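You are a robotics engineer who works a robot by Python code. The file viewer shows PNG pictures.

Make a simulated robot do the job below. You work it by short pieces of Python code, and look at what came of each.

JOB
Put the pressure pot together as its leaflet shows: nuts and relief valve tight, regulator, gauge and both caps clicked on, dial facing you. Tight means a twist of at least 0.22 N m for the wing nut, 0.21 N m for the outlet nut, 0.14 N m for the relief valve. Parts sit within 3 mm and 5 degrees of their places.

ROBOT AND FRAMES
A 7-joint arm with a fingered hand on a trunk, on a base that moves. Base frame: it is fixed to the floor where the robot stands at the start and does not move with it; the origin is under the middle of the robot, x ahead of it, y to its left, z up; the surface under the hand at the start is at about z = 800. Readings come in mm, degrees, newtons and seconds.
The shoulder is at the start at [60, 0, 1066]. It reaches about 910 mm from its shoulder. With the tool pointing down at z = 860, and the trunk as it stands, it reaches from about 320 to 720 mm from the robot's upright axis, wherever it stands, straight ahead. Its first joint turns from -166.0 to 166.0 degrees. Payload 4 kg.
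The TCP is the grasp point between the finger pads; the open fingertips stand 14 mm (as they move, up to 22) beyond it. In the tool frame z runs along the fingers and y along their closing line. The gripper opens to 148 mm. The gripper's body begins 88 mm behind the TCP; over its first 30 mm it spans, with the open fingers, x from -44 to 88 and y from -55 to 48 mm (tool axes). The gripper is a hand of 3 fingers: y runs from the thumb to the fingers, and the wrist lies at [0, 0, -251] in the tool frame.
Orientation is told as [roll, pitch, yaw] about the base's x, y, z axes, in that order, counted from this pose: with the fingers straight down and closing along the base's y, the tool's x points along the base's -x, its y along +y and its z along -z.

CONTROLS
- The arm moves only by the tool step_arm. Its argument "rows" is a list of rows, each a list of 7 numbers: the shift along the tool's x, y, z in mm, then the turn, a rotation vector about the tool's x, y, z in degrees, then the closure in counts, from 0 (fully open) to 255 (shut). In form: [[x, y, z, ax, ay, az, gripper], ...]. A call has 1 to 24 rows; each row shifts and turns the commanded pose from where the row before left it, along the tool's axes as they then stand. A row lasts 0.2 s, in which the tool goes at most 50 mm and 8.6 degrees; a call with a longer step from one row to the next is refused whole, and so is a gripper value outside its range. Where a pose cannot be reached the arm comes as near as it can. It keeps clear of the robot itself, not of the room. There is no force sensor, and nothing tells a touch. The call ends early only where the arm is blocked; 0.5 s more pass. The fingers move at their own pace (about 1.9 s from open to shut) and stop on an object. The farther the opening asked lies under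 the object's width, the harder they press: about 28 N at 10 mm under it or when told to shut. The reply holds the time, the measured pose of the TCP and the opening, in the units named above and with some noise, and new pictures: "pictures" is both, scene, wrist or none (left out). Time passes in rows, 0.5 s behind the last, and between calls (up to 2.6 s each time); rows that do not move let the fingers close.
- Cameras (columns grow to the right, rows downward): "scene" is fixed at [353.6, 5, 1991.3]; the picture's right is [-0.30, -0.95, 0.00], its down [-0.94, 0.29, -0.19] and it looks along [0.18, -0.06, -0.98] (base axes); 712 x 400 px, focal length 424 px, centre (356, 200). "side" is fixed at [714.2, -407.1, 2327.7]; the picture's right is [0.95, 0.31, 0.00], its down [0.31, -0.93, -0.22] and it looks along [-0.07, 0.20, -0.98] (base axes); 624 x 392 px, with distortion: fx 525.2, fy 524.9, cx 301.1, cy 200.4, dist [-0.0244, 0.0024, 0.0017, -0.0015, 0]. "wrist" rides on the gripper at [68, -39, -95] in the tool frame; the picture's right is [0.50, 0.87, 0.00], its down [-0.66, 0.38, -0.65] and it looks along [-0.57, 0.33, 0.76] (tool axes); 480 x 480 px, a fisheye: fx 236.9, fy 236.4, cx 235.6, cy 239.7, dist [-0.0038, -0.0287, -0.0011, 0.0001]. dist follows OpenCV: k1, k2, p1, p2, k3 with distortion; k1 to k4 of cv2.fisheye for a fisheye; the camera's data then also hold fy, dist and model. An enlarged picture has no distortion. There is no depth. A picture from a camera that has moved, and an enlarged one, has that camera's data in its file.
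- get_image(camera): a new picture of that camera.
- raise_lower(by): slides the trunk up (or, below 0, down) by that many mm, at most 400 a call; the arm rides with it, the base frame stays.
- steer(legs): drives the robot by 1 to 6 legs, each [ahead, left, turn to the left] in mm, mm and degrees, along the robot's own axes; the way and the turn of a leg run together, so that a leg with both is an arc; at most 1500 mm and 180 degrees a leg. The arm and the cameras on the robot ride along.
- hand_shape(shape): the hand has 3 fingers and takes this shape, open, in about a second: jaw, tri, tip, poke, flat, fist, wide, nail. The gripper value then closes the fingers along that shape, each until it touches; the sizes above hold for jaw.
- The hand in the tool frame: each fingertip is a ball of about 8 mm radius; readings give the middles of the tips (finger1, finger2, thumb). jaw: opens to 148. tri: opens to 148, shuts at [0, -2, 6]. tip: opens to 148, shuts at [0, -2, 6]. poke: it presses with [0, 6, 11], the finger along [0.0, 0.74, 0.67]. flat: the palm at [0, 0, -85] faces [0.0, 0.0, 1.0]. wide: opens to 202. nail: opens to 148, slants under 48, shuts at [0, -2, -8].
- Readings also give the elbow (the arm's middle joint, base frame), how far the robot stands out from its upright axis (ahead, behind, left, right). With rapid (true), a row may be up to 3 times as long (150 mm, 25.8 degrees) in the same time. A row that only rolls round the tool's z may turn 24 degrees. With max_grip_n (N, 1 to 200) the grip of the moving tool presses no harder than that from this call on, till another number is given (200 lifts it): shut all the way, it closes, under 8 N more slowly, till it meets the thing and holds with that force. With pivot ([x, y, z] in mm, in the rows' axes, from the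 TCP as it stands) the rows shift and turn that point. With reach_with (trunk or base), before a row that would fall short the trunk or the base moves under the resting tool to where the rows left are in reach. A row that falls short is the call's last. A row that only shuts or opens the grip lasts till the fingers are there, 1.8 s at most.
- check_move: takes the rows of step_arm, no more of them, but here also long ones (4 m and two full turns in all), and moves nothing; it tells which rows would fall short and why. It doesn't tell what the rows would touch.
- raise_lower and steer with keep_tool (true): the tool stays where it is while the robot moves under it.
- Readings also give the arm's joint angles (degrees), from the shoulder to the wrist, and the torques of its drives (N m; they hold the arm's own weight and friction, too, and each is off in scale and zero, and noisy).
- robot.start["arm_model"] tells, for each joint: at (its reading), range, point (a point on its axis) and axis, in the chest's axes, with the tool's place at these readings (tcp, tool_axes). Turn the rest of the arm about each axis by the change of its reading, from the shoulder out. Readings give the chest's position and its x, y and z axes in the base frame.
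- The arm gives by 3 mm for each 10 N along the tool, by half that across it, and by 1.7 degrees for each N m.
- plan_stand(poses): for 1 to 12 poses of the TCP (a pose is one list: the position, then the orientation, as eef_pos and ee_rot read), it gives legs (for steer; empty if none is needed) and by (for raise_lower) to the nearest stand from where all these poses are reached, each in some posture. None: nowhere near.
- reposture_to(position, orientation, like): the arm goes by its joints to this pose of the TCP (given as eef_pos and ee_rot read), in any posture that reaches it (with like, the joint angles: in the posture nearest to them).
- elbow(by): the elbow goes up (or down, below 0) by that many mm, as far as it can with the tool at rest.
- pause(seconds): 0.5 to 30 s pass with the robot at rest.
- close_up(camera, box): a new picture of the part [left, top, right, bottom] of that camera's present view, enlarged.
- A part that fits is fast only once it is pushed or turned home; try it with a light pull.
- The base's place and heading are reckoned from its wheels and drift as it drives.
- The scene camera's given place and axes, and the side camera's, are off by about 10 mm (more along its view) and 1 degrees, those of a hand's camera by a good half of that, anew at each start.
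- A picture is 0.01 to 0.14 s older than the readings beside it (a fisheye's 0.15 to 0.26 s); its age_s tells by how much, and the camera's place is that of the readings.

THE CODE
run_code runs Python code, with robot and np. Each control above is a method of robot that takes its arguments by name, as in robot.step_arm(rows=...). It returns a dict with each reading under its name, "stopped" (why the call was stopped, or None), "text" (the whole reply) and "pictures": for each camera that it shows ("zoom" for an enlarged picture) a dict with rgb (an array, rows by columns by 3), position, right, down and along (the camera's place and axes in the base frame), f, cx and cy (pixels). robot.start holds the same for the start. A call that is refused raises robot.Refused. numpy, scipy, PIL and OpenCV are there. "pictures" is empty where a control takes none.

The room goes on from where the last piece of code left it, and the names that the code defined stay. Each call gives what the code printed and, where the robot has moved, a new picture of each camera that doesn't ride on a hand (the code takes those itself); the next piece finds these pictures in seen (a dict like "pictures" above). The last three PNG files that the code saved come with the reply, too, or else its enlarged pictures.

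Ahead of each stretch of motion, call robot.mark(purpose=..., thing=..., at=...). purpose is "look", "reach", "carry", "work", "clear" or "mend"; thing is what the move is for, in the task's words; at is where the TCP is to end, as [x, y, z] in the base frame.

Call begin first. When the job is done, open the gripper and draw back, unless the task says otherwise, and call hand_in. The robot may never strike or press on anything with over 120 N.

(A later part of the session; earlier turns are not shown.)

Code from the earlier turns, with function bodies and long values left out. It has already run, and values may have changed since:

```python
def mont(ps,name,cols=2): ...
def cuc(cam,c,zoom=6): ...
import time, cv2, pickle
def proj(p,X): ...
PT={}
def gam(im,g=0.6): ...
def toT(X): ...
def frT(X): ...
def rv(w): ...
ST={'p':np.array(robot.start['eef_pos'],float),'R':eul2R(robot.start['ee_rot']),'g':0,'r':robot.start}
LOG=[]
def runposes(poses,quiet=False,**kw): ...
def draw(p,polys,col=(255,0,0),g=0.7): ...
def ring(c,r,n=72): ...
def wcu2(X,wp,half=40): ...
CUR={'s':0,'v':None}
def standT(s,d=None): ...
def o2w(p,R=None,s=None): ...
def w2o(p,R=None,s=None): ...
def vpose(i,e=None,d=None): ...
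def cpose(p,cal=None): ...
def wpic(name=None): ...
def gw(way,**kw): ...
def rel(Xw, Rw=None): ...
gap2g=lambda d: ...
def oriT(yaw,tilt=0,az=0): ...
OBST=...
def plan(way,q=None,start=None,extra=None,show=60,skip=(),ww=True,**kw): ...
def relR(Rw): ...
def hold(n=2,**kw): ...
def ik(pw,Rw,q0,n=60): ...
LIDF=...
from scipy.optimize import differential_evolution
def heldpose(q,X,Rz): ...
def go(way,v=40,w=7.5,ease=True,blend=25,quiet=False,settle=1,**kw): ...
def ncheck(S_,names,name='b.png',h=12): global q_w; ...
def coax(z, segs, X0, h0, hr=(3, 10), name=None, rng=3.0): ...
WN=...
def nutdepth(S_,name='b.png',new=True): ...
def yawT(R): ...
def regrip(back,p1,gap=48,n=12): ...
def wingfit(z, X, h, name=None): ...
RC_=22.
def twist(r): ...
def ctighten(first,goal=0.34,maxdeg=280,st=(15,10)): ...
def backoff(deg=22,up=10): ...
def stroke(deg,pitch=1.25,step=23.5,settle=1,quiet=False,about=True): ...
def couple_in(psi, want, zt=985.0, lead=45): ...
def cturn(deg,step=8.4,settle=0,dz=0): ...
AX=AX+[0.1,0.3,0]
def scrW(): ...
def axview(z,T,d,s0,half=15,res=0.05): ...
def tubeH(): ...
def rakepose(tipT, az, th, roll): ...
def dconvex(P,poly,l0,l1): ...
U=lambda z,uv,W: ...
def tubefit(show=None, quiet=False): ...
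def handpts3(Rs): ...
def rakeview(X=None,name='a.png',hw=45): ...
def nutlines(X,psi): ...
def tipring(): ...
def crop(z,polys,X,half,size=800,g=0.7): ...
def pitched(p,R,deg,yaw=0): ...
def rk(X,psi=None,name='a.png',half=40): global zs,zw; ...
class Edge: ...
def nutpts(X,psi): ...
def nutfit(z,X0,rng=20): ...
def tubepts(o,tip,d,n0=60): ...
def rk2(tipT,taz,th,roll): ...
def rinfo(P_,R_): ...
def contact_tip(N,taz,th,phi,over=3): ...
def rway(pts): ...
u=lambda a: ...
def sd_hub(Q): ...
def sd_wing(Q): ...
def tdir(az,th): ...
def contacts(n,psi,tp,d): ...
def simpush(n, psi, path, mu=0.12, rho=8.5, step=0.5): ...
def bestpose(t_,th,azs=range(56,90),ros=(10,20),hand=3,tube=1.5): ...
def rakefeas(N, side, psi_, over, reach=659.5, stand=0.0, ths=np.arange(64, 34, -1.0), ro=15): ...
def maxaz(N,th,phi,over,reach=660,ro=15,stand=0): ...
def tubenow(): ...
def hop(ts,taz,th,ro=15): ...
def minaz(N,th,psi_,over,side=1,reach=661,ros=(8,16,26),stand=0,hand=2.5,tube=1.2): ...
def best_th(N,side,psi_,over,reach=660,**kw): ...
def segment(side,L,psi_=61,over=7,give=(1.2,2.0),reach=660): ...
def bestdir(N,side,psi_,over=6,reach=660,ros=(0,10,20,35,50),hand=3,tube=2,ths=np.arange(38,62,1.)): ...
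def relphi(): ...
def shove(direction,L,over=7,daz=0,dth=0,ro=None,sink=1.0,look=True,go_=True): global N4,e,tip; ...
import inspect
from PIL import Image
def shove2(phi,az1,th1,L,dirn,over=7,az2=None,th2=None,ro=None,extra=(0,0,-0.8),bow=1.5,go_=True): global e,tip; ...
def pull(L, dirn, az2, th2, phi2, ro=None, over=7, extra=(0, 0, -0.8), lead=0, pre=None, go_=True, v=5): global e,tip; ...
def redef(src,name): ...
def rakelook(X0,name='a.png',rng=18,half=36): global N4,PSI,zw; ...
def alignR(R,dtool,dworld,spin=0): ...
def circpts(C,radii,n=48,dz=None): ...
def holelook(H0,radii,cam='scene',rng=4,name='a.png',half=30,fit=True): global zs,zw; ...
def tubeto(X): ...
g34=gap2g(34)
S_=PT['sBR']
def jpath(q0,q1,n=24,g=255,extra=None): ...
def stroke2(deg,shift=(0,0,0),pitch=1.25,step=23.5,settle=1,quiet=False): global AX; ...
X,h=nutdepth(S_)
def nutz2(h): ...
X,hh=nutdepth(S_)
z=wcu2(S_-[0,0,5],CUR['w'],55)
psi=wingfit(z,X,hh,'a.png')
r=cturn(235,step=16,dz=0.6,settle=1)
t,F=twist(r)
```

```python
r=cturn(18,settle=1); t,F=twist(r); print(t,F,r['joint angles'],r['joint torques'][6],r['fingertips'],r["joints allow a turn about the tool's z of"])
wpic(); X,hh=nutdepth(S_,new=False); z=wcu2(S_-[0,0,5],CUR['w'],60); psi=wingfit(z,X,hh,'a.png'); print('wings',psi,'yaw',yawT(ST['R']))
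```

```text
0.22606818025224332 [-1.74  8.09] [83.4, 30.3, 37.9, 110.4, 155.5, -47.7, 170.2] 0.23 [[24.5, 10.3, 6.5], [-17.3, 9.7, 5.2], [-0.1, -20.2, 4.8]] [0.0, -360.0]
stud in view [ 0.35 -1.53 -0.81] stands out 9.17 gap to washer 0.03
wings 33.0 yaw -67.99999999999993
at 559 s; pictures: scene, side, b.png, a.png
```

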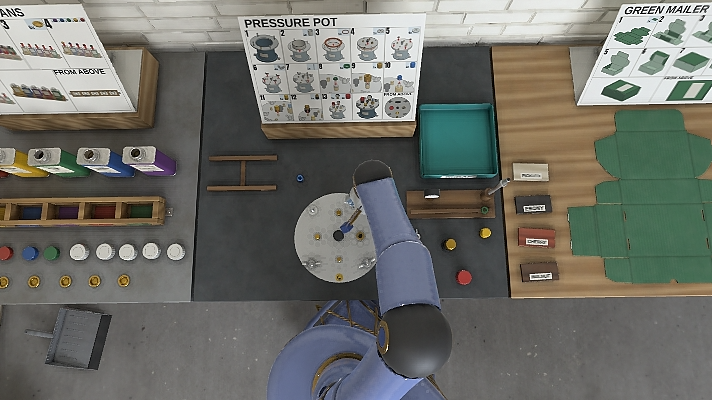

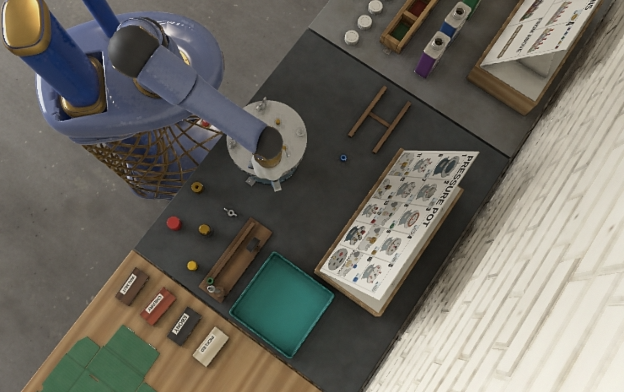

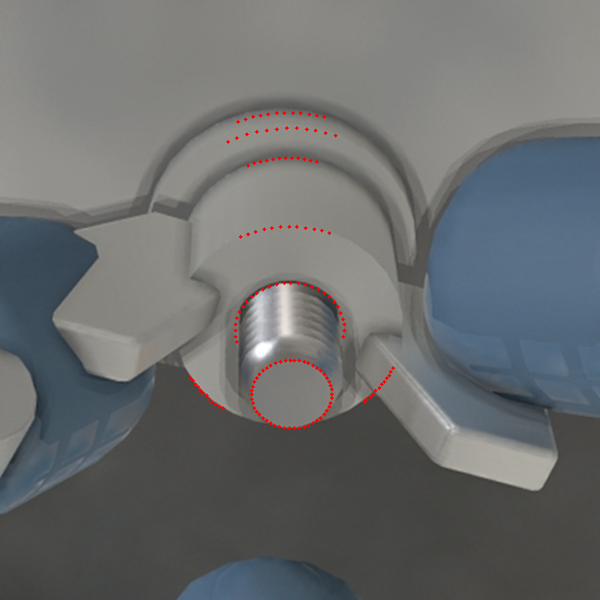

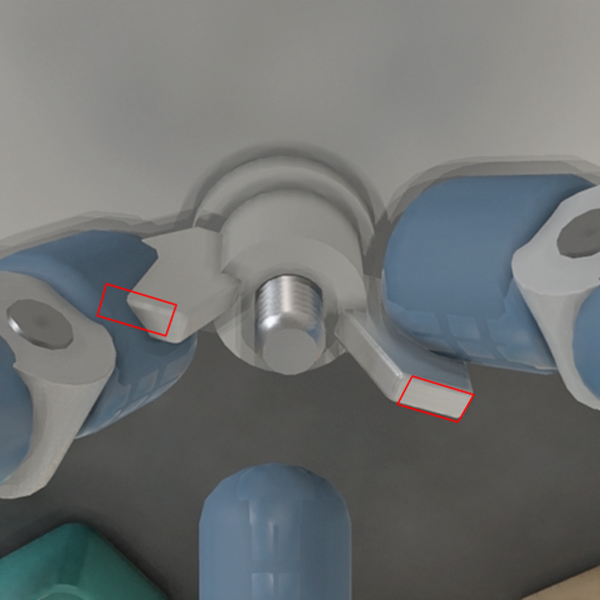

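```python
AX[:2]=[511.1,-58.7]
Rz=rv([0,0,10]); ax=np.array([AX[0],AX[1],ST['p'][2]]); runposes([(ax+Rz@(ST['p']-ax),Rz@ST['R'],ST['g'])],True,rapid=True)
couple_in(psi,150,zt=984.8)
tot=ctighten(35,goal=0.36,maxdeg=125)
```

```text
back 135.99999999999994 pair 2
t 562.2 pos [520.1, -63.8, 984.1] rot [0.4, -0.1, 61.5] err [-0.67  0.15 -0.7 ] [0.28 0.3  0.02] gap 30.0 q [101.8, 46.9, 68.1, 110.0, 129.4, -61.0, 45.6] tau [0.8, -11.27, 5.71, -4.61, -0.29, -0.08, 0.01] chest [74.6, 81.2, 1152.3]  
[[16.2, 9.4, 4.0], [-17.3, 9.7, 5.2], [0.0, -20.4, 4.3]]
35 twist 0.141 F [0.9 0.2] tau7 0.13 yaw err -0.08 q7 75.6 [[20.2, 5.8, 6.0], [-20.6, 16.4, 7.8], [-0.3, -21.2, 5.8]]
50 twist 0.301 F [ 1.3 -2.9] tau7 0.29 yaw err 0.52 q7 88.4 [[22.7, 6.3, 5.2], [-19.8, 15.8, 7.4], [-0.3, -21.2, 5.8]]
60 twist 0.418 F [ 3.1 -3.8] tau7 0.43 yaw err 0.72 q7 96.6 [[21.4, 7.5, 6.2], [-19.9, 14.0, 6.7], [-0.3, -21.2, 5.8]]
at 566 s; pictures: scene, side
```

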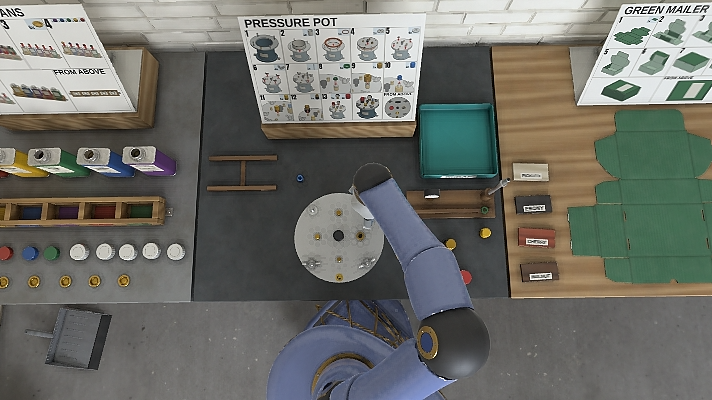

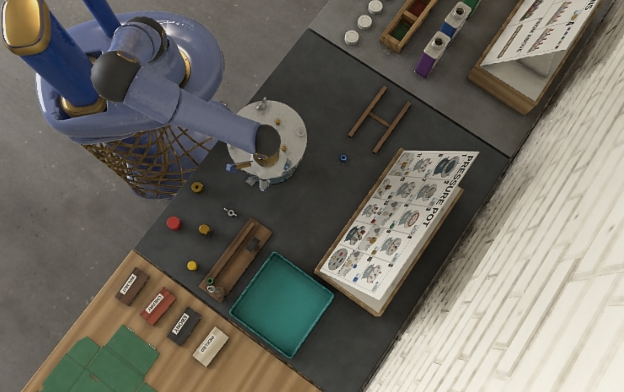

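```python
r=hold(1,quiet=True); print(twist(r)); X,hh=nutdepth(S_); z=wcu2(S_-[0,0,5],CUR['w'],60); psi=wingfit(z,X,hh,'a.png'); print('wings',psi,'yaw',yawT(ST['R'])); WINGS={'sFL':90,'sFR':118,'sBR':psi}
N3=PT['n3']; print(toT(N3))
q0,e=ik(S_+[0,0,45],oriT(40),ST['r']['joint angles']); print(q0.round())
for yaw in (-55,5,65):
  for z_ in (60,110):
    for like in ([75,35,0,115,0,40,-60],[100,40,30,115,-20,40,-60],[50,40,-30,115,20,40,-60]):
        q1,e=ik(N3+[0,0,z_],oriT(yaw),like); print(yaw,z_,q1.round(),end=' '); jpath(q0,q1)
```

```text
-60.  76.]
-55 60 [ 74.  38.   1. 116.  -2.  26. -62.] dev 173 zmin 870 mid [656. -21. 977.] {'table': (57.9, 'f2tip', np.float64(1.0)), 'box': (113.1, 'f1tip', np.float64(0.62)), 'tent': (114.6, 'f1tip', np.float64(0.58)), 'pot': (-5.5, 'cam', np.float64(0.88)), 'tray': (83.9, 'f2tip', np.float64(0.79)), 'gauge': (48.6, 'f2link', np.float64(0.88)), 'studs': (4.8, 'cam', np.float64(0.79)), 'holder': (53.6, 'f2tip', np.float64(0.92)), 'reg': (55.7, 'thlink', np.float64(1.0)), 'n3': (36.2, 'f2tip', np.float64(1.0))}
-55 60 [ 88.  39.  18. 116. -24.  28. -42.] dev 188 zmin 870 mid [ 675.   -9. 1007.] {'table': (57.9, 'f2tip', np.float64(1.0)), 'box': (118.4, 'f1tip', np.float64(0.62)), 'tent': (114.5, 'f1tip', np.float64(0.58)), 'pot': (1.2, 'cam', np.float64(0.92)), 'tray': (101.1, 'f2tip', np.float64(0.83)), 'gauge': (57.9, 'f2link', np.float64(0.92)), 'studs': (5.8, 'cam', np.float64(0.83)), 'holder': (58.1, 'f2tip', np.float64(0.96)), 'reg': (55.7, 'thlink', np.float64(1.0)), 'n3': (36.2, 'f2tip', np.float64(1.0))}
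-55 60 [ 61.  39. -15. 116.  21.  27. -82.] dev 154 zmin 870 mid [634. -24. 944.] {'table': (56.7, 'thtip', np.float64(0.96)), 'box': (116.9, 'f1tip', np.float64(0.58)), 'pot': (-11.9, 'cam', np.float64(0.83)), 'tray': (68.5, 'f2tip', np.float64(0.75)), 'gauge': (37.2, 'f2link', np.float64(0.83)), 'studs': (6.6, 'cam', np.float64(0.79)), 'holder': (47.0, 'f2tip', np.float64(0.92)), 'reg': (55.7, 'thlink', np.float64(1.0)), 'n3': (35.8, 'thtip', np.float64(0.96))}
-55 110 [ 74.  31.   1. 117.  -1.  33. -62.] dev 178 zmin 920 mid [ 665.  -13. 1007.] {'table': (107.9, 'f2tip', np.float64(1.0)), 'pot': (32.0, 'f1link', np.float64(0.96)), 'tray': (118.1, 'f2tip', np.float64(0.83)), 'gauge': (78.5, 'f2tip', np.float64(0.92)), 'studs': (29.6, 'f2tip', np.float64(0.04)), 'holder': (99.2, 'thtip', np.float64(0.92)), 'reg': (83.8, 'thtip', np.float64(1.0)), 'n3': (86.2, 'f2tip', np.float64(1.0))}
-55 110 [ 92.  33.  23. 117. -22.  35. -44.] dev 192 zmin 920 mid [ 681.    3. 1041.] {'table': (107.9, 'thtip', np.float64(1.0)), 'pot': (27.5, 'f1link', np.float64(0.96)), 'gauge': (89.9, 'f2tip', np.float64(0.92)), 'studs': (31.2, 'f1tip', np.float64(0.0)), 'holder': (103.0, 'f2tip', np.float64(0.96)), 'reg': (83.8, 'thtip', np.float64(1.0)), 'n3': (86.2, 'thtip', np.float64(1.0))}
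-55 110 [ 56.  33. -21. 117.  20.  34. -80.] dev 162 zmin 917 mid [644. -20. 968.] {'table': (103.1, 'thtip', np.float64(0.92)), 'pot': (25.5, 'cam', np.float64(0.88)), 'tray': (98.4, 'f2tip', np.float64(0.75)), 'gauge': (64.1, 'f2tip', np.float64(0.88)), 'studs': (17.5, 'cam', np.float64(0.79)), 'holder': (90.8, 'thtip', np.float64(0.88)), 'reg': (83.8, 'thtip', np.float64(1.0)), 'n3': (83.0, 'thtip', np.float64(0.96))}
5 60 [  86.   39.   15.  116.  -21.   27. -105.] dev 186 zmin 870 mid [ 673.  -11. 1003.] {'table': (57.9, 'f2tip', np.float64(1.0)), 'box': (117.3, 'f1tip', np.float64(0.62)), 'tent': (114.1, 'f1tip', np.float64(0.58)), 'pot': (5.0, 'cam', np.float64(0.79)), 'tray': (100.9, 'f2tip', np.float64(0.83)), 'gauge': (64.6, 'thlink', np.float64(0.88)), 'studs': (7.6, 'cam', np.float64(0.75)), 'holder': (58.2, 'f2tip', np.float64(0.96)), 'reg': (51.4, 'thlink', np.float64(1.0)), 'n3': (36.2, 'f2tip', np.float64(1.0))}
5 60 [100.  43.  32. 116. -42.  33. -88.] dev 196 zmin 870 mid [ 688.   11. 1029.] {'table': (57.9, 'f2tip', np.float64(1.0)), 'tent': (117.0, 'f1tip', np.float64(0.54)), 'pot': (3.2, 'f1link', np.float64(0.88)), 'gauge': (77.0, 'thlink', np.float64(0.92)), 'studs': (13.4, 'cam', np.float64(0.75)), 'holder': (62.5, 'f2tip', np.float64(0.96)), 'reg': (51.4, 'thlink', np.float64(1.0)), 'n3': (36.2, 'f2tip', np.float64(1.0))}
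5 60 [  73.   38.    0.  116.   -0.   26. -123.] dev 172 zmin 870 mid [655. -21. 975.] {'table': (57.9, 'f2tip', np.float64(1.0)), 'box': (112.6, 'f1tip', np.float64(0.58)), 'tent': (114.1, 'f1tip', np.float64(0.58)), 'pot': (1.5, 'cam', np.float64(0.79)), 'tray': (84.6, 'f2tip', np.float64(0.79)), 'gauge': (51.3, 'thtip', np.float64(0.88)), 'studs': (8.7, 'cam', np.float64(0.71)), 'holder': (52.7, 'thtip', np.float64(0.92)), 'reg': (51.4, 'thlink', np.float64(1.0)), 'n3': (36.2, 'f2tip', np.float64(1.0))}
5 110 [  87.   32.   17.  117.  -16.   34. -109.] dev 188 zmin 920 mid [ 677.   -3. 1031.] {'table': (107.9, 'f2tip', np.float64(1.0)), 'pot': (20.0, 'f1link', np.float64(0.88)), 'gauge': (87.8, 'thtip', np.float64(0.92)), 'studs': (31.2, 'f1tip', np.float64(0.0)), 'holder': (102.6, 'f2tip', np.float64(0.96)), 'reg': (82.9, 'thtip', np.float64(1.0)), 'n3': (86.2, 'f2tip', np.float64(1.0))}
5 110 [104.  37.  38. 117. -36.  39. -92.] dev 197 zmin 920 mid [ 690.   21. 1060.] {'table': (107.9, 'f2tip', np.float64(1.0)), 'pot': (15.3, 'f1link', np.float64(0.92)), 'gauge': (100.0, 'thtip', np.float64(0.96)), 'studs': (23.3, 'f1link', np.float64(0.83)), 'holder': (106.5, 'f2tip', np.float64(0.96)), 'reg': (82.9, 'thtip', np.float64(1.0)), 'n3': (86.2, 'f2tip', np.float64(1.0))}
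5 110 [  69.   31.   -5.  117.    5.   33. -127.] dev 174 zmin 920 mid [659. -15. 996.] {'table': (107.4, 'f1tip', np.float64(0.96)), 'pot': (26.5, 'f1link', np.float64(0.88)), 'tray': (114.9, 'thtip', np.float64(0.79)), 'gauge': (75.7, 'thtip', np.float64(0.88)), 'studs': (25.6, 'cam', np.float64(0.75)), 'holder': (96.6, 'thtip', np.float64(0.92)), 'reg': (82.9, 'thtip', np.float64(1.0)), 'n3': (86.2, 'f2tip', np.float64(1.0))}
65 60 [  96.   42.   28.  116.  -38.   31. -151.] dev 194 zmin 870 mid [ 685.    5. 1023.] {'table': (57.9, 'f2tip', np.float64(1.0)), 'tent': (116.3, 'f1tip', np.float64(0.54)), 'pot': (16.6, 'f1link', np.float64(0.83)), 'tray': (114.2, 'thlink', np.float64(0.83)), 'gauge': (62.8, 'thlink', np.float64(0.96)), 'studs': (21.0, 'cam', np.float64(0.67)), 'holder': (60.4, 'thtip', np.float64(0.96)), 'reg': (55.7, 'f1link', np.float64(1.0)), 'n3': (36.2, 'f2tip', np.float64(1.0))}
65 60 [ 108.   48.   43.  116.  -54.   39. -138.] dev 198 zmin 870 mid [ 693.   32. 1042.] {'table': (57.9, 'f2tip', np.float64(1.0)), 'pot': (-2.5, 'f1link', np.float64(0.83)), 'gauge': (67.0, 'thlink', np.float64(0.96)), 'studs': (7.3, 'f1link', np.float64(0.79)), 'holder': (63.9, 'thtip', np.float64(0.96)), 'reg': (55.7, 'f1link', np.float64(1.0)), 'n3': (36.2, 'f2tip', np.float64(1.0))}
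65 60 [  85.   39.   14.  116.  -19.   27. -167.] dev 185 zmin 870 mid [ 672.  -12. 1000.] {'table': (57.9, 'f2tip', np.float64(1.0)), 'box': (116.7, 'f2tip', np.float64(0.62)), 'tent': (114.5, 'f1tip', np.float64(0.54)), 'pot': (20.1, 'cam', np.float64(0.71)), 'tray': (97.5, 'thtip', np.float64(0.83)), 'gauge': (55.5, 'thlink', np.float64(0.92)), 'studs': (20.2, 'cam', np.float64(0.67)), 'holder': (57.6, 'thtip', np.float64(0.96)), 'reg': (55.7, 'f1link', np.float64(1.0)), 'n3': (36.2, 'f2tip', np.float64(1.0))}
65 110 [  99.   35.   31.  117.  -30.   36. -158.] dev 195 zmin 920 mid [ 687.   12. 1052.] {'table': (107.9, 'f2tip', np.float64(1.0)), 'pot': (23.1, 'f1link', np.float64(0.83)), 'gauge': (93.8, 'thlink', np.float64(0.96)), 'studs': (29.4, 'f1link', np.float64(0.79)), 'holder': (104.2, 'thtip', np.float64(0.96)), 'reg': (83.8, 'f1tip', np.float64(1.0)), 'n3': (86.2, 'f2tip', np.float64(1.0))}
65 110 [ 113.   43.   50.  117.  -48.   44. -143.] dev 198 zmin 920 mid [ 694.   44. 1074.] {'table': (107.9, 'f2tip', np.float64(1.0)), 'pot': (14.4, 'f1link', np.float64(0.83)), 'gauge': (100.7, 'thlink', np.float64(0.96)), 'studs': (18.7, 'f1link', np.float64(0.79)), 'holder': (107.5, 'thtip', np.float64(0.96)), 'reg': (83.8, 'f1tip', np.float64(1.0)), 'n3': (86.2, 'f2tip', np.float64(1.0))}
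65 110 [  85.   32.   14.  117.  -13.   33. -172.] dev 186 zmin 920 mid [ 675.   -5. 1026.] {'table': (107.9, 'f2tip', np.float64(1.0)), 'pot': (31.2, 'f1link', np.float64(0.83)), 'gauge': (84.3, 'thtip', np.float64(0.92)), 'studs': (31.2, 'f1tip', np.float64(0.0)), 'holder': (101.7, 'thtip', np.float64(0.96)), 'reg': (83.8, 'f1tip', np.float64(1.0)), 'n3': (86.2, 'f2tip', np.float64(1.0))}
at 567 s; pictures: scene, side, b.png, a.png
```

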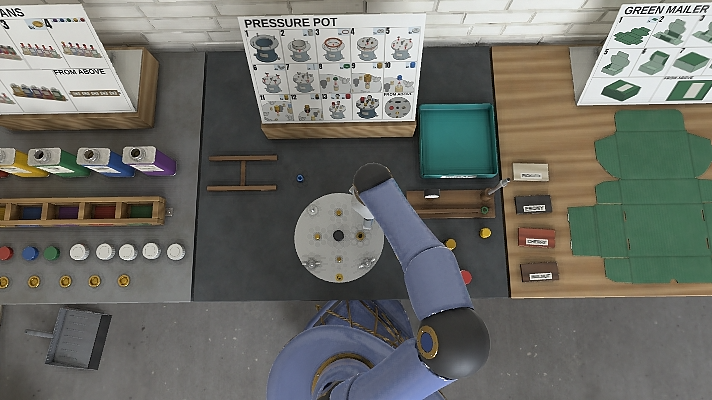

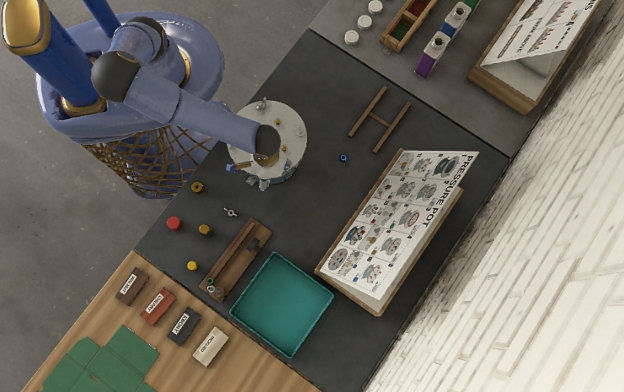

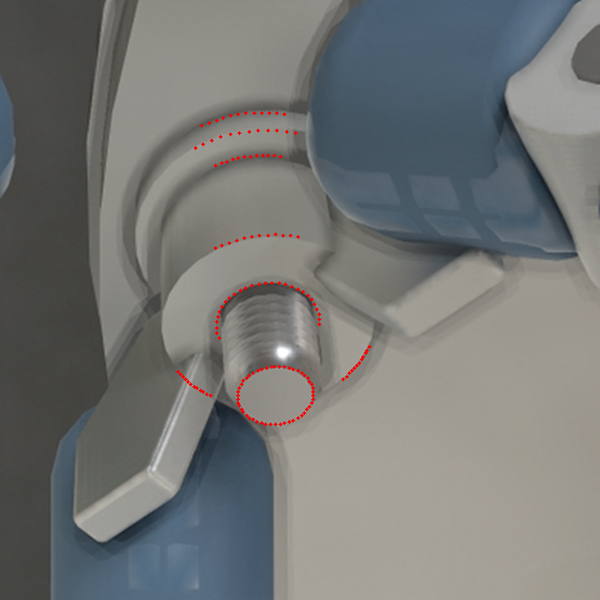

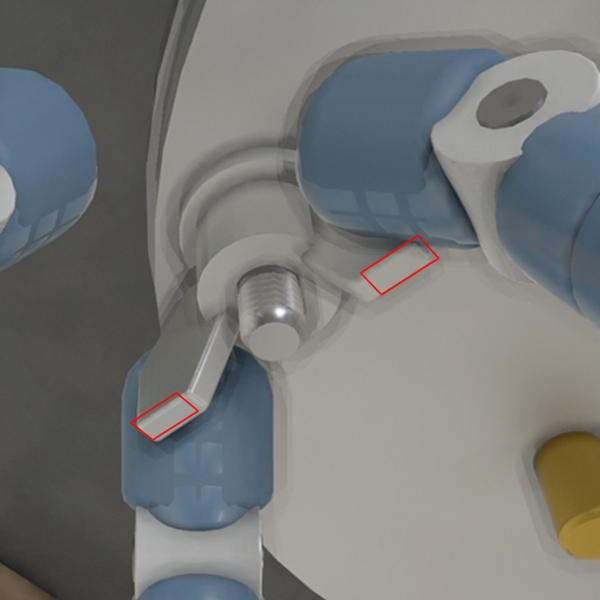

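```python
for L_ in LOG:
    q=L_['joint angles']
    if 230<L_['clock']<330 and abs(q[6])>120 and 975<L_['eef_pos'][2]<995: print(L_['clock'],q,L_['eef_pos'])
```

```text
230.6 [38.4, 7.8, 10.1, 137.6, -2.3, 34.9, -136.4] [427.1, 98.5, 984.3]
233.9 [1.8, 8.9, -28.5, 137.8, 7.3, 34.9, 153.9] [425.4, 97.9, 982.5]
235.4 [1.8, 8.9, -28.5, 137.6, 7.3, 34.8, 153.9] [427.0, 97.8, 981.0]
240.2 [36.2, 8.1, 7.7, 137.6, -1.8, 34.6, -136.9] [426.6, 99.3, 981.5]
243.4 [4.0, 9.0, -26.4, 137.7, 7.2, 34.4, 154.3] [429.0, 98.2, 980.4]
244.9 [4.0, 8.9, -26.3, 137.7, 7.1, 34.5, 154.2] [427.0, 99.2, 980.7]
249.8 [38.0, 8.1, 9.6, 137.8, -2.4, 34.2, -136.4] [426.5, 99.1, 980.4]
257.8 [4.4, 9.2, -26.2, 137.7, 7.3, 34.3, 125.8] [428.3, 95.2, 978.5]
258.5 [5.2, 9.2, -25.3, 137.8, 7.0, 34.2, 146.3] [426.8, 95.2, 978.9]
259.0 [4.1, 9.4, -26.5, 137.7, 7.3, 34.4, 153.7] [426.9, 95.2, 978.9]
259.2 [4.1, 9.4, -26.5, 137.7, 7.3, 34.4, 153.7] [426.9, 95.2, 978.9]
260.8 [3.9, 9.3, -26.4, 137.6, 7.4, 34.4, 153.8] [427.2, 97.9, 978.5]
264.9 [36.6, 7.8, 10.4, 137.3, -2.5, 35.3, -144.0] [427.3, 109.5, 983.9]
289.3 [62.0, 6.7, 7.2, 138.6, -2.1, 34.7, -157.7] [388.1, -30.8, 986.4]
292.7 [30.4, 7.4, -25.9, 138.5, 5.7, 34.8, 154.3] [389.9, -29.5, 984.7]
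294.1 [30.4, 7.4, -25.8, 138.6, 5.8, 34.7, 154.4] [390.8, -27.7, 986.1]
298.4 [57.2, 6.6, 2.3, 138.5, -0.6, 35.1, -139.0] [388.6, -27.7, 984.6]
301.6 [30.4, 7.4, -26.0, 138.8, 5.5, 34.9, 154.8] [387.2, -29.6, 984.2]
302.9 [30.4, 7.5, -25.8, 138.7, 5.7, 34.8, 154.6] [388.2, -27.0, 984.9]
307.9 [57.0, 6.7, 1.8, 138.9, -0.1, 34.5, -139.8] [387.2, -27.4, 983.7]
311.1 [29.1, 7.6, -27.6, 138.8, 6.2, 34.8, 154.0] [387.2, -30.5, 983.3]
312.6 [29.0, 7.7, -27.4, 138.7, 6.5, 34.9, 153.7] [388.8, -28.0, 983.0]
317.7 [56.6, 6.9, 1.5, 138.8, 0.1, 34.4, -139.9] [389.2, -28.2, 982.5]
320.9 [26.6, 7.9, -29.9, 139.2, 7.2, 34.0, 152.9] [388.8, -28.9, 982.2]
323.1 [26.7, 8.0, -29.9, 139.1, 7.3, 34.0, 152.8] [388.7, -27.6, 982.2]
327.0 [61.2, 7.5, 5.0, 137.3, -1.3, 35.4, -134.7] [391.7, -37.8, 984.1]
at 567 s; pictures: none, as the robot has not moved
```

```python
zs=cuc('side',proj(dict(seen['side']),N3)[0],6); N3,PS3,sc=nutfit(zs,N3,8); print(toT(N3),PS3,sc)
mont([crop(zs,nutlines(N3,PS3),N3+[0,0,4],36)],'a.png')
y3=180+((PS3+90)%180-90); Pb,Rb=backoff(22,8); y0=yawT(standT(CUR['s'])[0].T@Rb); print(y0,y3)
way=[(Pb,Rb,ST['g'],8),(Pb+[0,0,24],oriT(y0+6),g34,16),(frT([490,10,1022]),oriT(y0+50),g34,30),(frT([465,-48,950]),oriT(y3-45),g34,30),(N3+[0,0,70],oriT(y3-5),g34,26),(N3+[0,0,32],oriT(y3),g34,18)]
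ps,Q=plan(way+[(N3+[0,0,6.3],oriT(y3),g34,10)],v=30,w=13,blend=15,skip=('n3',))
```

```text
[458.72 -53.19 810.2 ] 6.20379474284087 419.8317346271713
40.00000000000003 186.20379474284087
rows 20 q end [112.  61.  48. 115. 107. -43. -68.] qmin [ 97.  36.  48. 109. 107. -60. -68.] qmax [122.  61.  70. 116. 142. -43.  91.] {'table': (4.2, 'f1tip', 19), 'pot': (11.7, 'f1tip', 0), 'gauge': (44.7, 'f1link', 19), 'studs': (6.6, 'f1tip', 0), 'holder': (19.8, 'f1link', 19), 'reg': (29.6, 'f2link', 19)}
at 567 s; pictures: a.png
```

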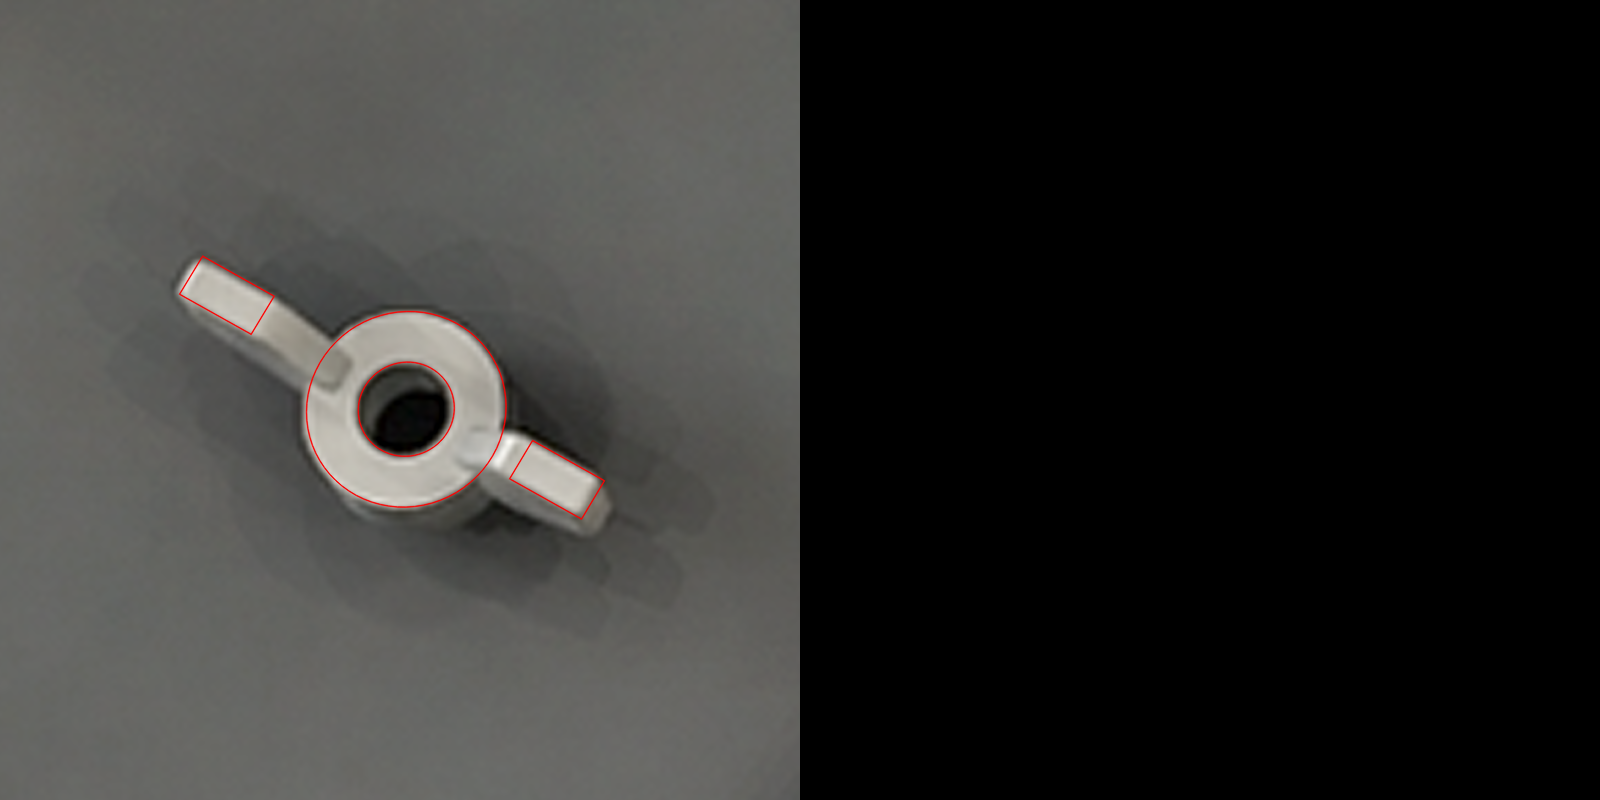

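```python
robot.mark(purpose="reach",thing="wing nut",at=[float(x) for x in w2o(N3+[0,0,6.3])])
r=gw(way,v=30,w=8.3,blend=15,settle=2)
wpic(); zw=wcu2(N3+[0,0,3],CUR['w'],40); Nw,PSw,sc=nutfit(zw,N3,7); print(toT(Nw-N3),PSw,sc)
def nutheight(zw,Nw,PSw):
    E=Edge(zw,1.0); o,_=cpose(zw); dv=(Nw-o)/(o-Nw)[2]; out=[]
    for dz in np.arange(-3,3.1,0.5):
        s_=differential_evolution(lambda q:-E.sc(*nutpts(Nw-dv*dz+[q[0],q[1],0],q[2])),[(-.6,.6),(-.6,.6),(PSw-2,PSw+2)],popsize=10,maxiter=25,tol=1e-4,seed=1,polish=False); out.append((-s_.fun,dz,Nw-dv*dz+[*s_.x[:2],0]))
    b=max(out,key=lambda x:x[0]); print([round(x[0]) for x in out],'dz',b[1]); return b[2]
Nw=nutheight(zw,Nw,PSw); print(toT(Nw-N3))
mont([crop(zw,nutlines(Nw,PSw),N3+[0,0,4],30)],'a.png')
```

```text
t 572.3 pos [414.4, -178.6, 840.7] rot [0.1, -0.3, 169.3] err [-2.72  0.15 -1.5 ] [-0.04  0.31 -0.38] gap 34.2 q [124.2, 72.7, 67.1, 115.9, 96.9, -62.7, -64.3] tau [0.2, -12.04, 7.59, -1.23, 0.09, 0.03, -0.02] chest [73.9, 81.9, 1150.7]  
[-1.42 -0.7   0.  ] 6.457737556732127 376.57095201061924
[357, 364, 372, 377, 377, 382, 378, 370, 362, 355, 345, 328, 301] dz -0.5
[-1.63 -0.9  -0.5 ]
at 572 s; pictures: scene, side, a.png
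```

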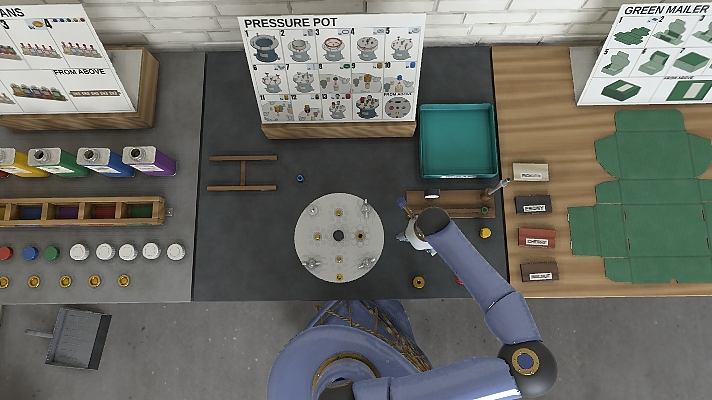

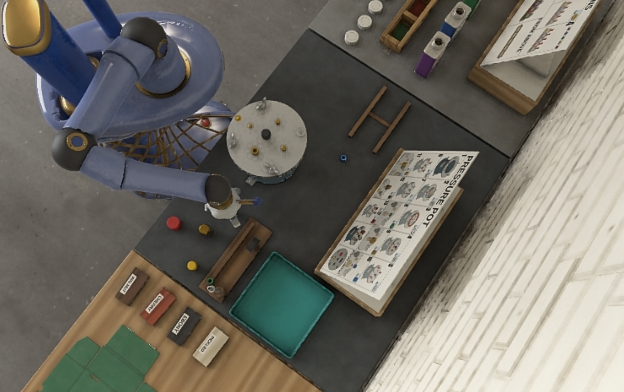

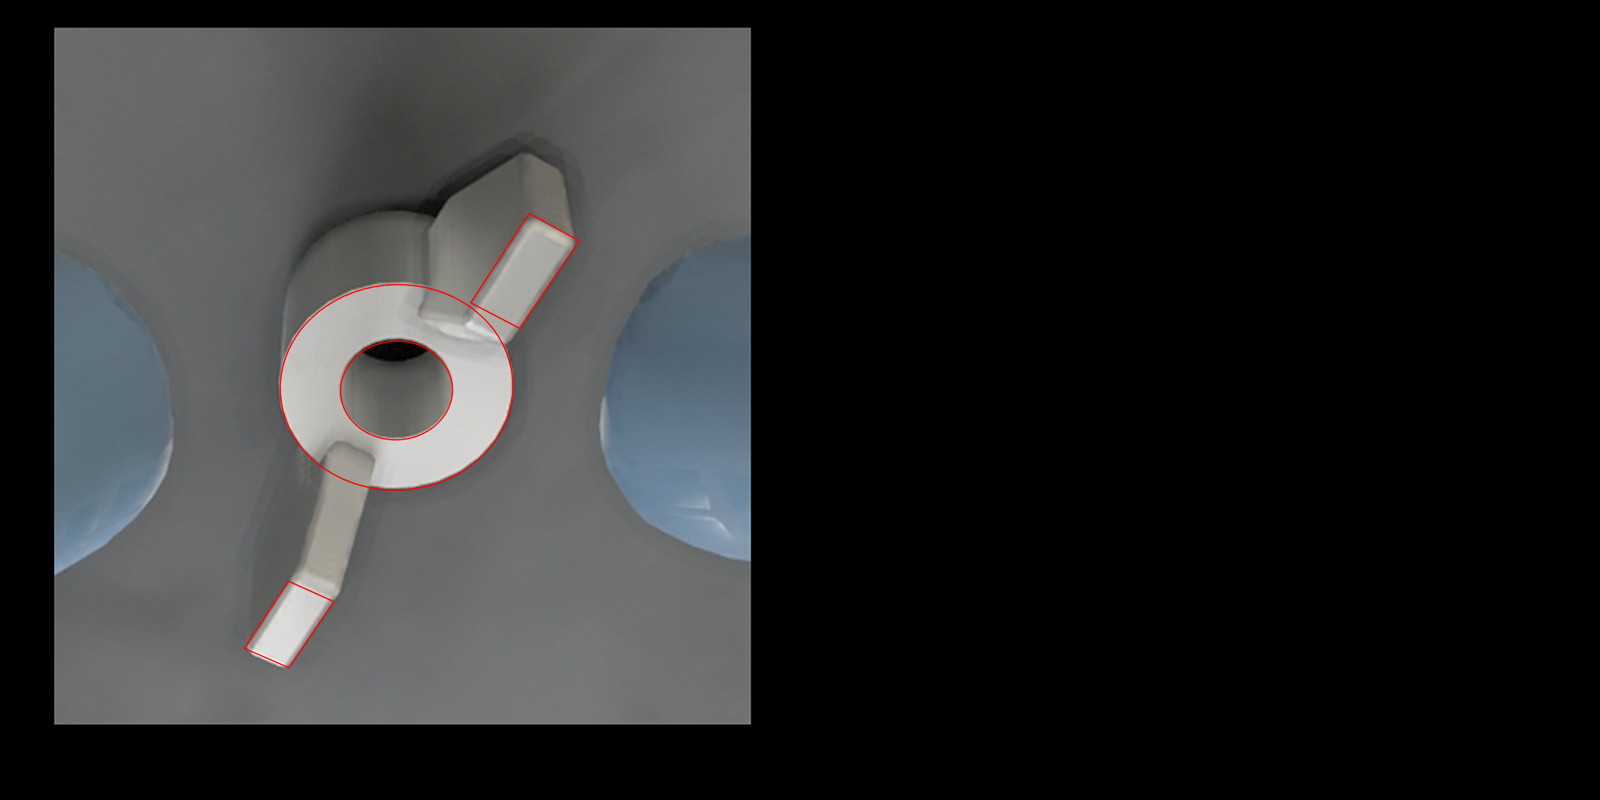

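```python
Rr=relR(oriT(180+((PSw+90)%180-90)))
r=go([(rel(Nw+[0,0,22]),Rr,g34,8),(rel(Nw+[0,0,12]),Rr,g34,8),(rel(Nw+[0,0,6.4]),Rr,g34,4)],v=8,blend=2,settle=2)
wpic(); zw=wcu2(Nw+[0,0,3],CUR['w'],55); N2,PS2,sc=nutfit(zw,Nw,4); N2=nutheight(zw,N2,PS2); P,R=vpose(CUR['v']); print('nut - tcp',toT(N2-P),PS2,yawT(ST['R']),sc)
mont([crop(zw,nutlines(N2,PS2),Nw+[0,0,4],30)],'a.png')
```

```text
t 573.8 pos [415.9, -178.2, 815.9] rot [-0.4, 0.0, 170.2] err [-2.12  1.1  -1.7 ] [ 0.35  0.25 -0.12] gap 34.2 q [123.1, 75.0, 64.2, 114.7, 94.3, -60.5, -64.7] tau [0.42, -12.36, 7.82, -0.95, -0.01, 0.04, -0.03] chest [74.0, 81.9, 1150.7]  
[359, 364, 370, 375, 379, 389, 388, 383, 375, 367, 360, 351, 336] dz -0.5
nut - tcp [-0.26 -0.51 -6.7 ] 6.309213285355227 186.84187498863776 385.25671279697224
at 574 s; pictures: scene, side, a.png
```

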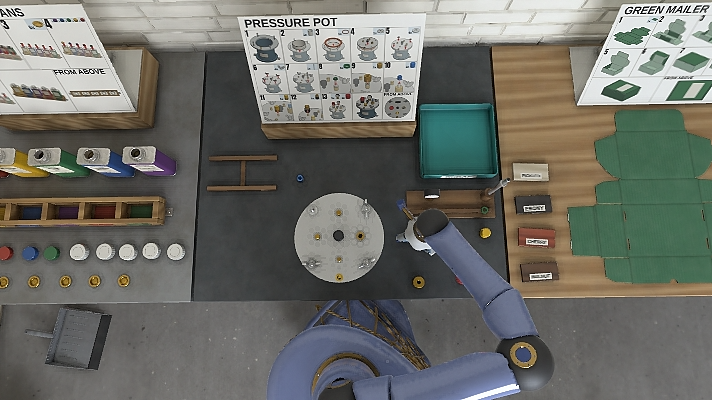

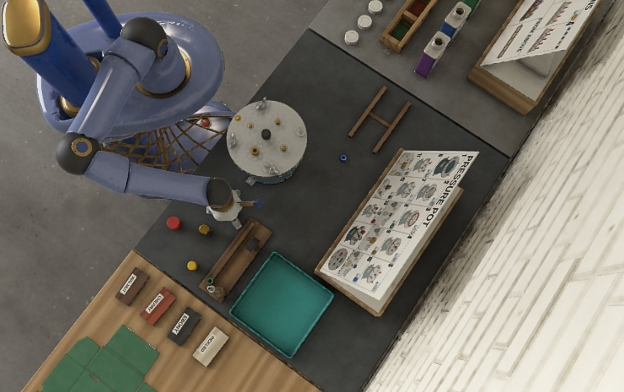

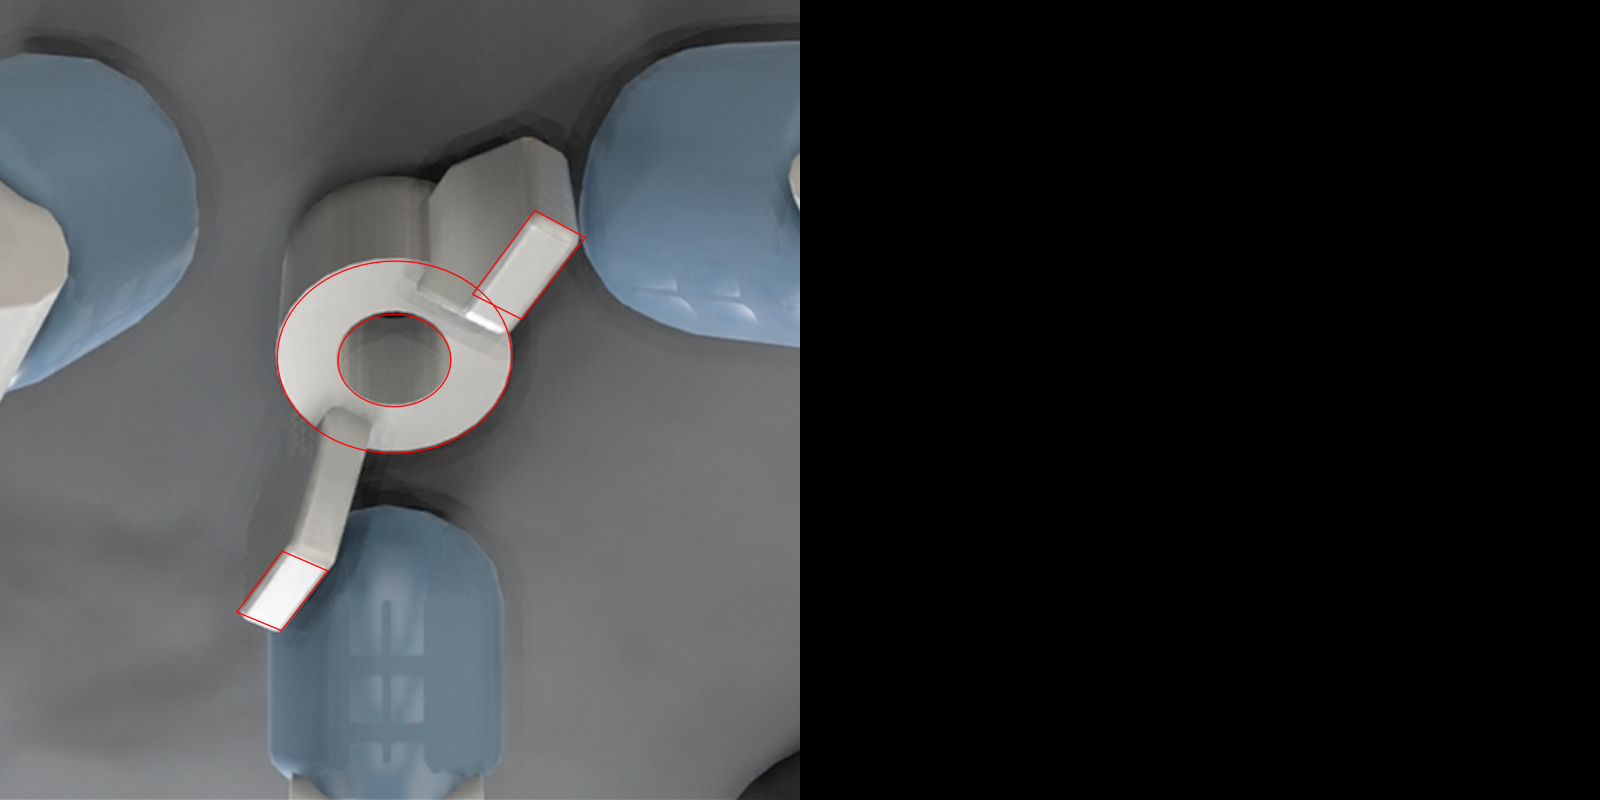

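```python
r=runposes([(ST['p'].copy(),ST['R'].copy(),255)],max_grip_n=10); print(r['fingertips'])
OBST.pop('n3',None); S_=PT['sBL']; RS_=oriT(305); P,R=o2w(ST['p'],ST['R']); Ph,Rh=heldpose(np.array([0.9,-1.1,5.6,0,0]),S_+[0,0,12+10],RS_)
way=[(P+[0,0,16],R,255,8),(P+[0,0,70],oriT(196),255,25),(frT([480,-25,1000]),oriT(235),255,35),(frT([505,70,1042]),oriT(268),255,35),(Ph+frT([0,-20,28]),oriT(300),255,35),(Ph,Rh,255,12)]
ps,Q=plan(way,v=35,w=8,blend=25)
robot.mark(purpose="carry",thing="wing nut",at=[float(x) for x in w2o(S_)])
r=gw(way,v=35,w=8,blend=25,settle=2)
tb=ncheck(S_,['P','Po','rim','wBL','Y'])
```

```text
t 575.1 pos [415.8, -178.2, 816.0] rot [-0.4, 0.0, 170.2] err [-2.22  1.1  -1.6 ] [ 0.35  0.25 -0.12] gap 15.2 q [123.1, 75.0, 64.2, 114.7, 94.3, -60.5, -64.7] tau [0.19, -11.93, 7.71, -1.13, 0.03, 0.1, -0.02] chest [74.0, 81.9, 1150.7]  
[[14.7, 9.4, 6.5], [-11.0, 6.9, 5.7], [-0.1, -16.2, 5.9]]
rows 22 q end [  89.   51.   79.  110.  126.  -69. -159.] qmin [  89.   50.   63.  109.   96.  -74. -159.] qmax [124.  73.  85. 116. 127. -58. -65.] {'table': (8.9, 'f2tip', 0), 'pot': (37.8, 'f1tip', 21), 'gauge': (49.6, 'f1link', 0), 'studs': (13.8, 'thtip', 21), 'holder': (32.8, 'f1link', 0), 'reg': (31.2, 'f2link', 0)}
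t 580.4 pos [548.1, 71.7, 1011.4] rot [0.2, 0.3, -71.7] err [-1.52  1.81 -1.74] [ 0.35 -0.1  -0.18] gap 14.3 q [90.2, 68.0, 92.2, 110.1, 111.7, -84.3, -150.6] tau [0.29, -11.57, 8.3, -2.72, 0.07, -0.03, -0.04] chest [74.0, 81.1, 1153.4]  
view err [ 1.49 -2.65  1.94  0.35  0.08 -0.78] actual-cmd [-0.03 -0.84  0.2 ] [(5.53, 47, -0.03, 0.05), (9.45, 29, -0.06, 0.07), (110, 96, 0.02, 0.22), (11.5, 24, 0.01, 0.14), (9.55, 24, -0.0, 0.05)]
ring in tool [ 1.51 -1.23  5.12 -1.55 -2.39] e 0.046
top - stud [-0.33 -0.21 22.7 ] bottom - stud [ 0.13 -0.45 10.71] axis [ 2.2  -1.14]
at 580 s; pictures: scene, side, l1.png, b.png
```

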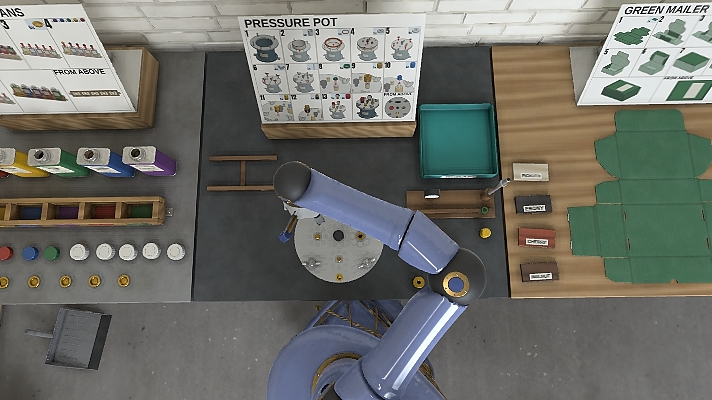

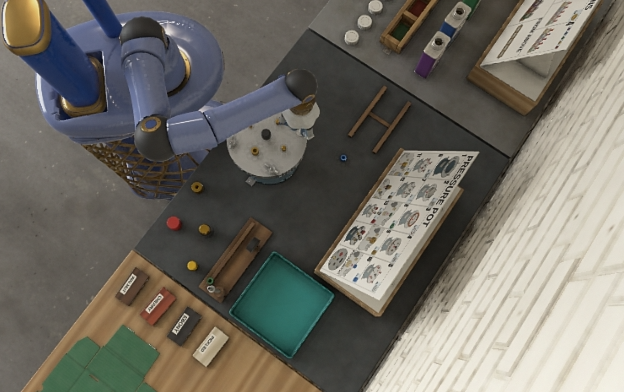

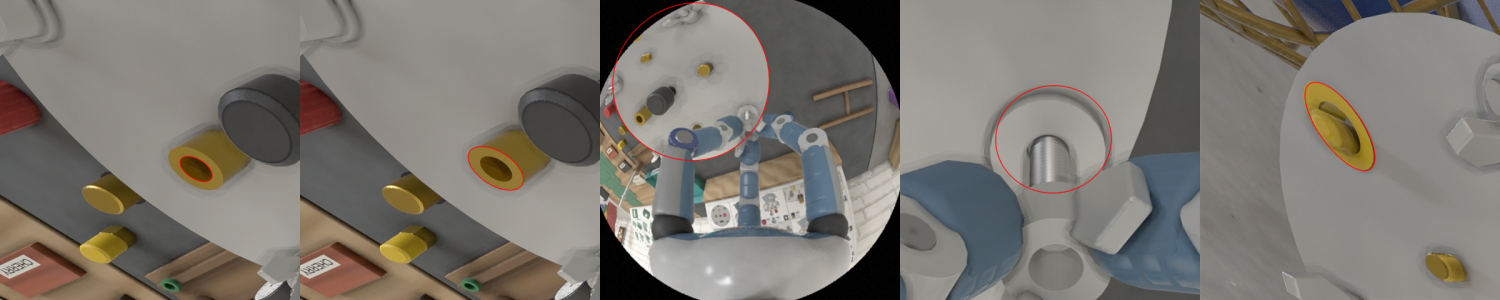

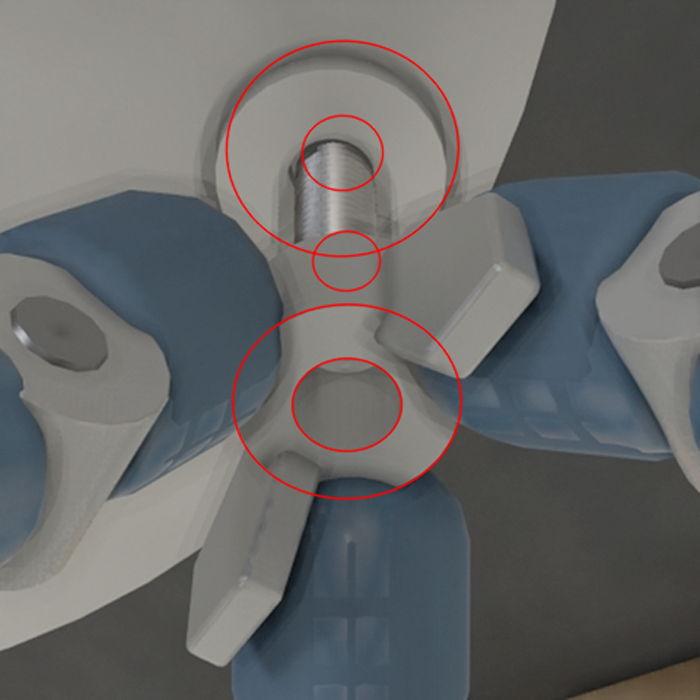

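```python
print(LIDF['wBL'],WN)
z=wcu2(S_-[0,0,18],CUR['w'],32)
WS=[(11.5,-21.2,0,-95,95),(11.5,-24.2,0,-55,55),(4.33,-21.2,0,-80,80)]
Xs,_=coax(z,WS,S_,0,hr=(0,0.01),name='a.png',rng=4.5); print(Xs-S_)
im=gam(z['rgb'],0.8); Image.fromarray(cv2.resize(draw(z,[ring(Xs-[0,0,21.2],11.5),ring(Xs-[0,0,24.2],11.5),ring(Xs-[0,0,21.2],4),ring(Xs-[0,0,10],4)]),(900,900),interpolation=cv2.INTER_CUBIC)).save('b.png')
```

```text
(array([556.4 ,  62.93, 964.34]), 11.5, [70, 290]) [(3, 0, 0, 0, 355), (4.3, 0, 1, -100, 100), (9, 0, 1, -22, 22), (9, -12, 1, -18, 18), (11.5, -21.2, 0, -22, 22), (11.5, -24.2, 0, -18, 18), (9, 0, 1, 115, 140), (9, 0, 1, 220, 245)]
[ 1.36 -2.9  -0.2 ]
at 580 s; pictures: a.png, b.png
```

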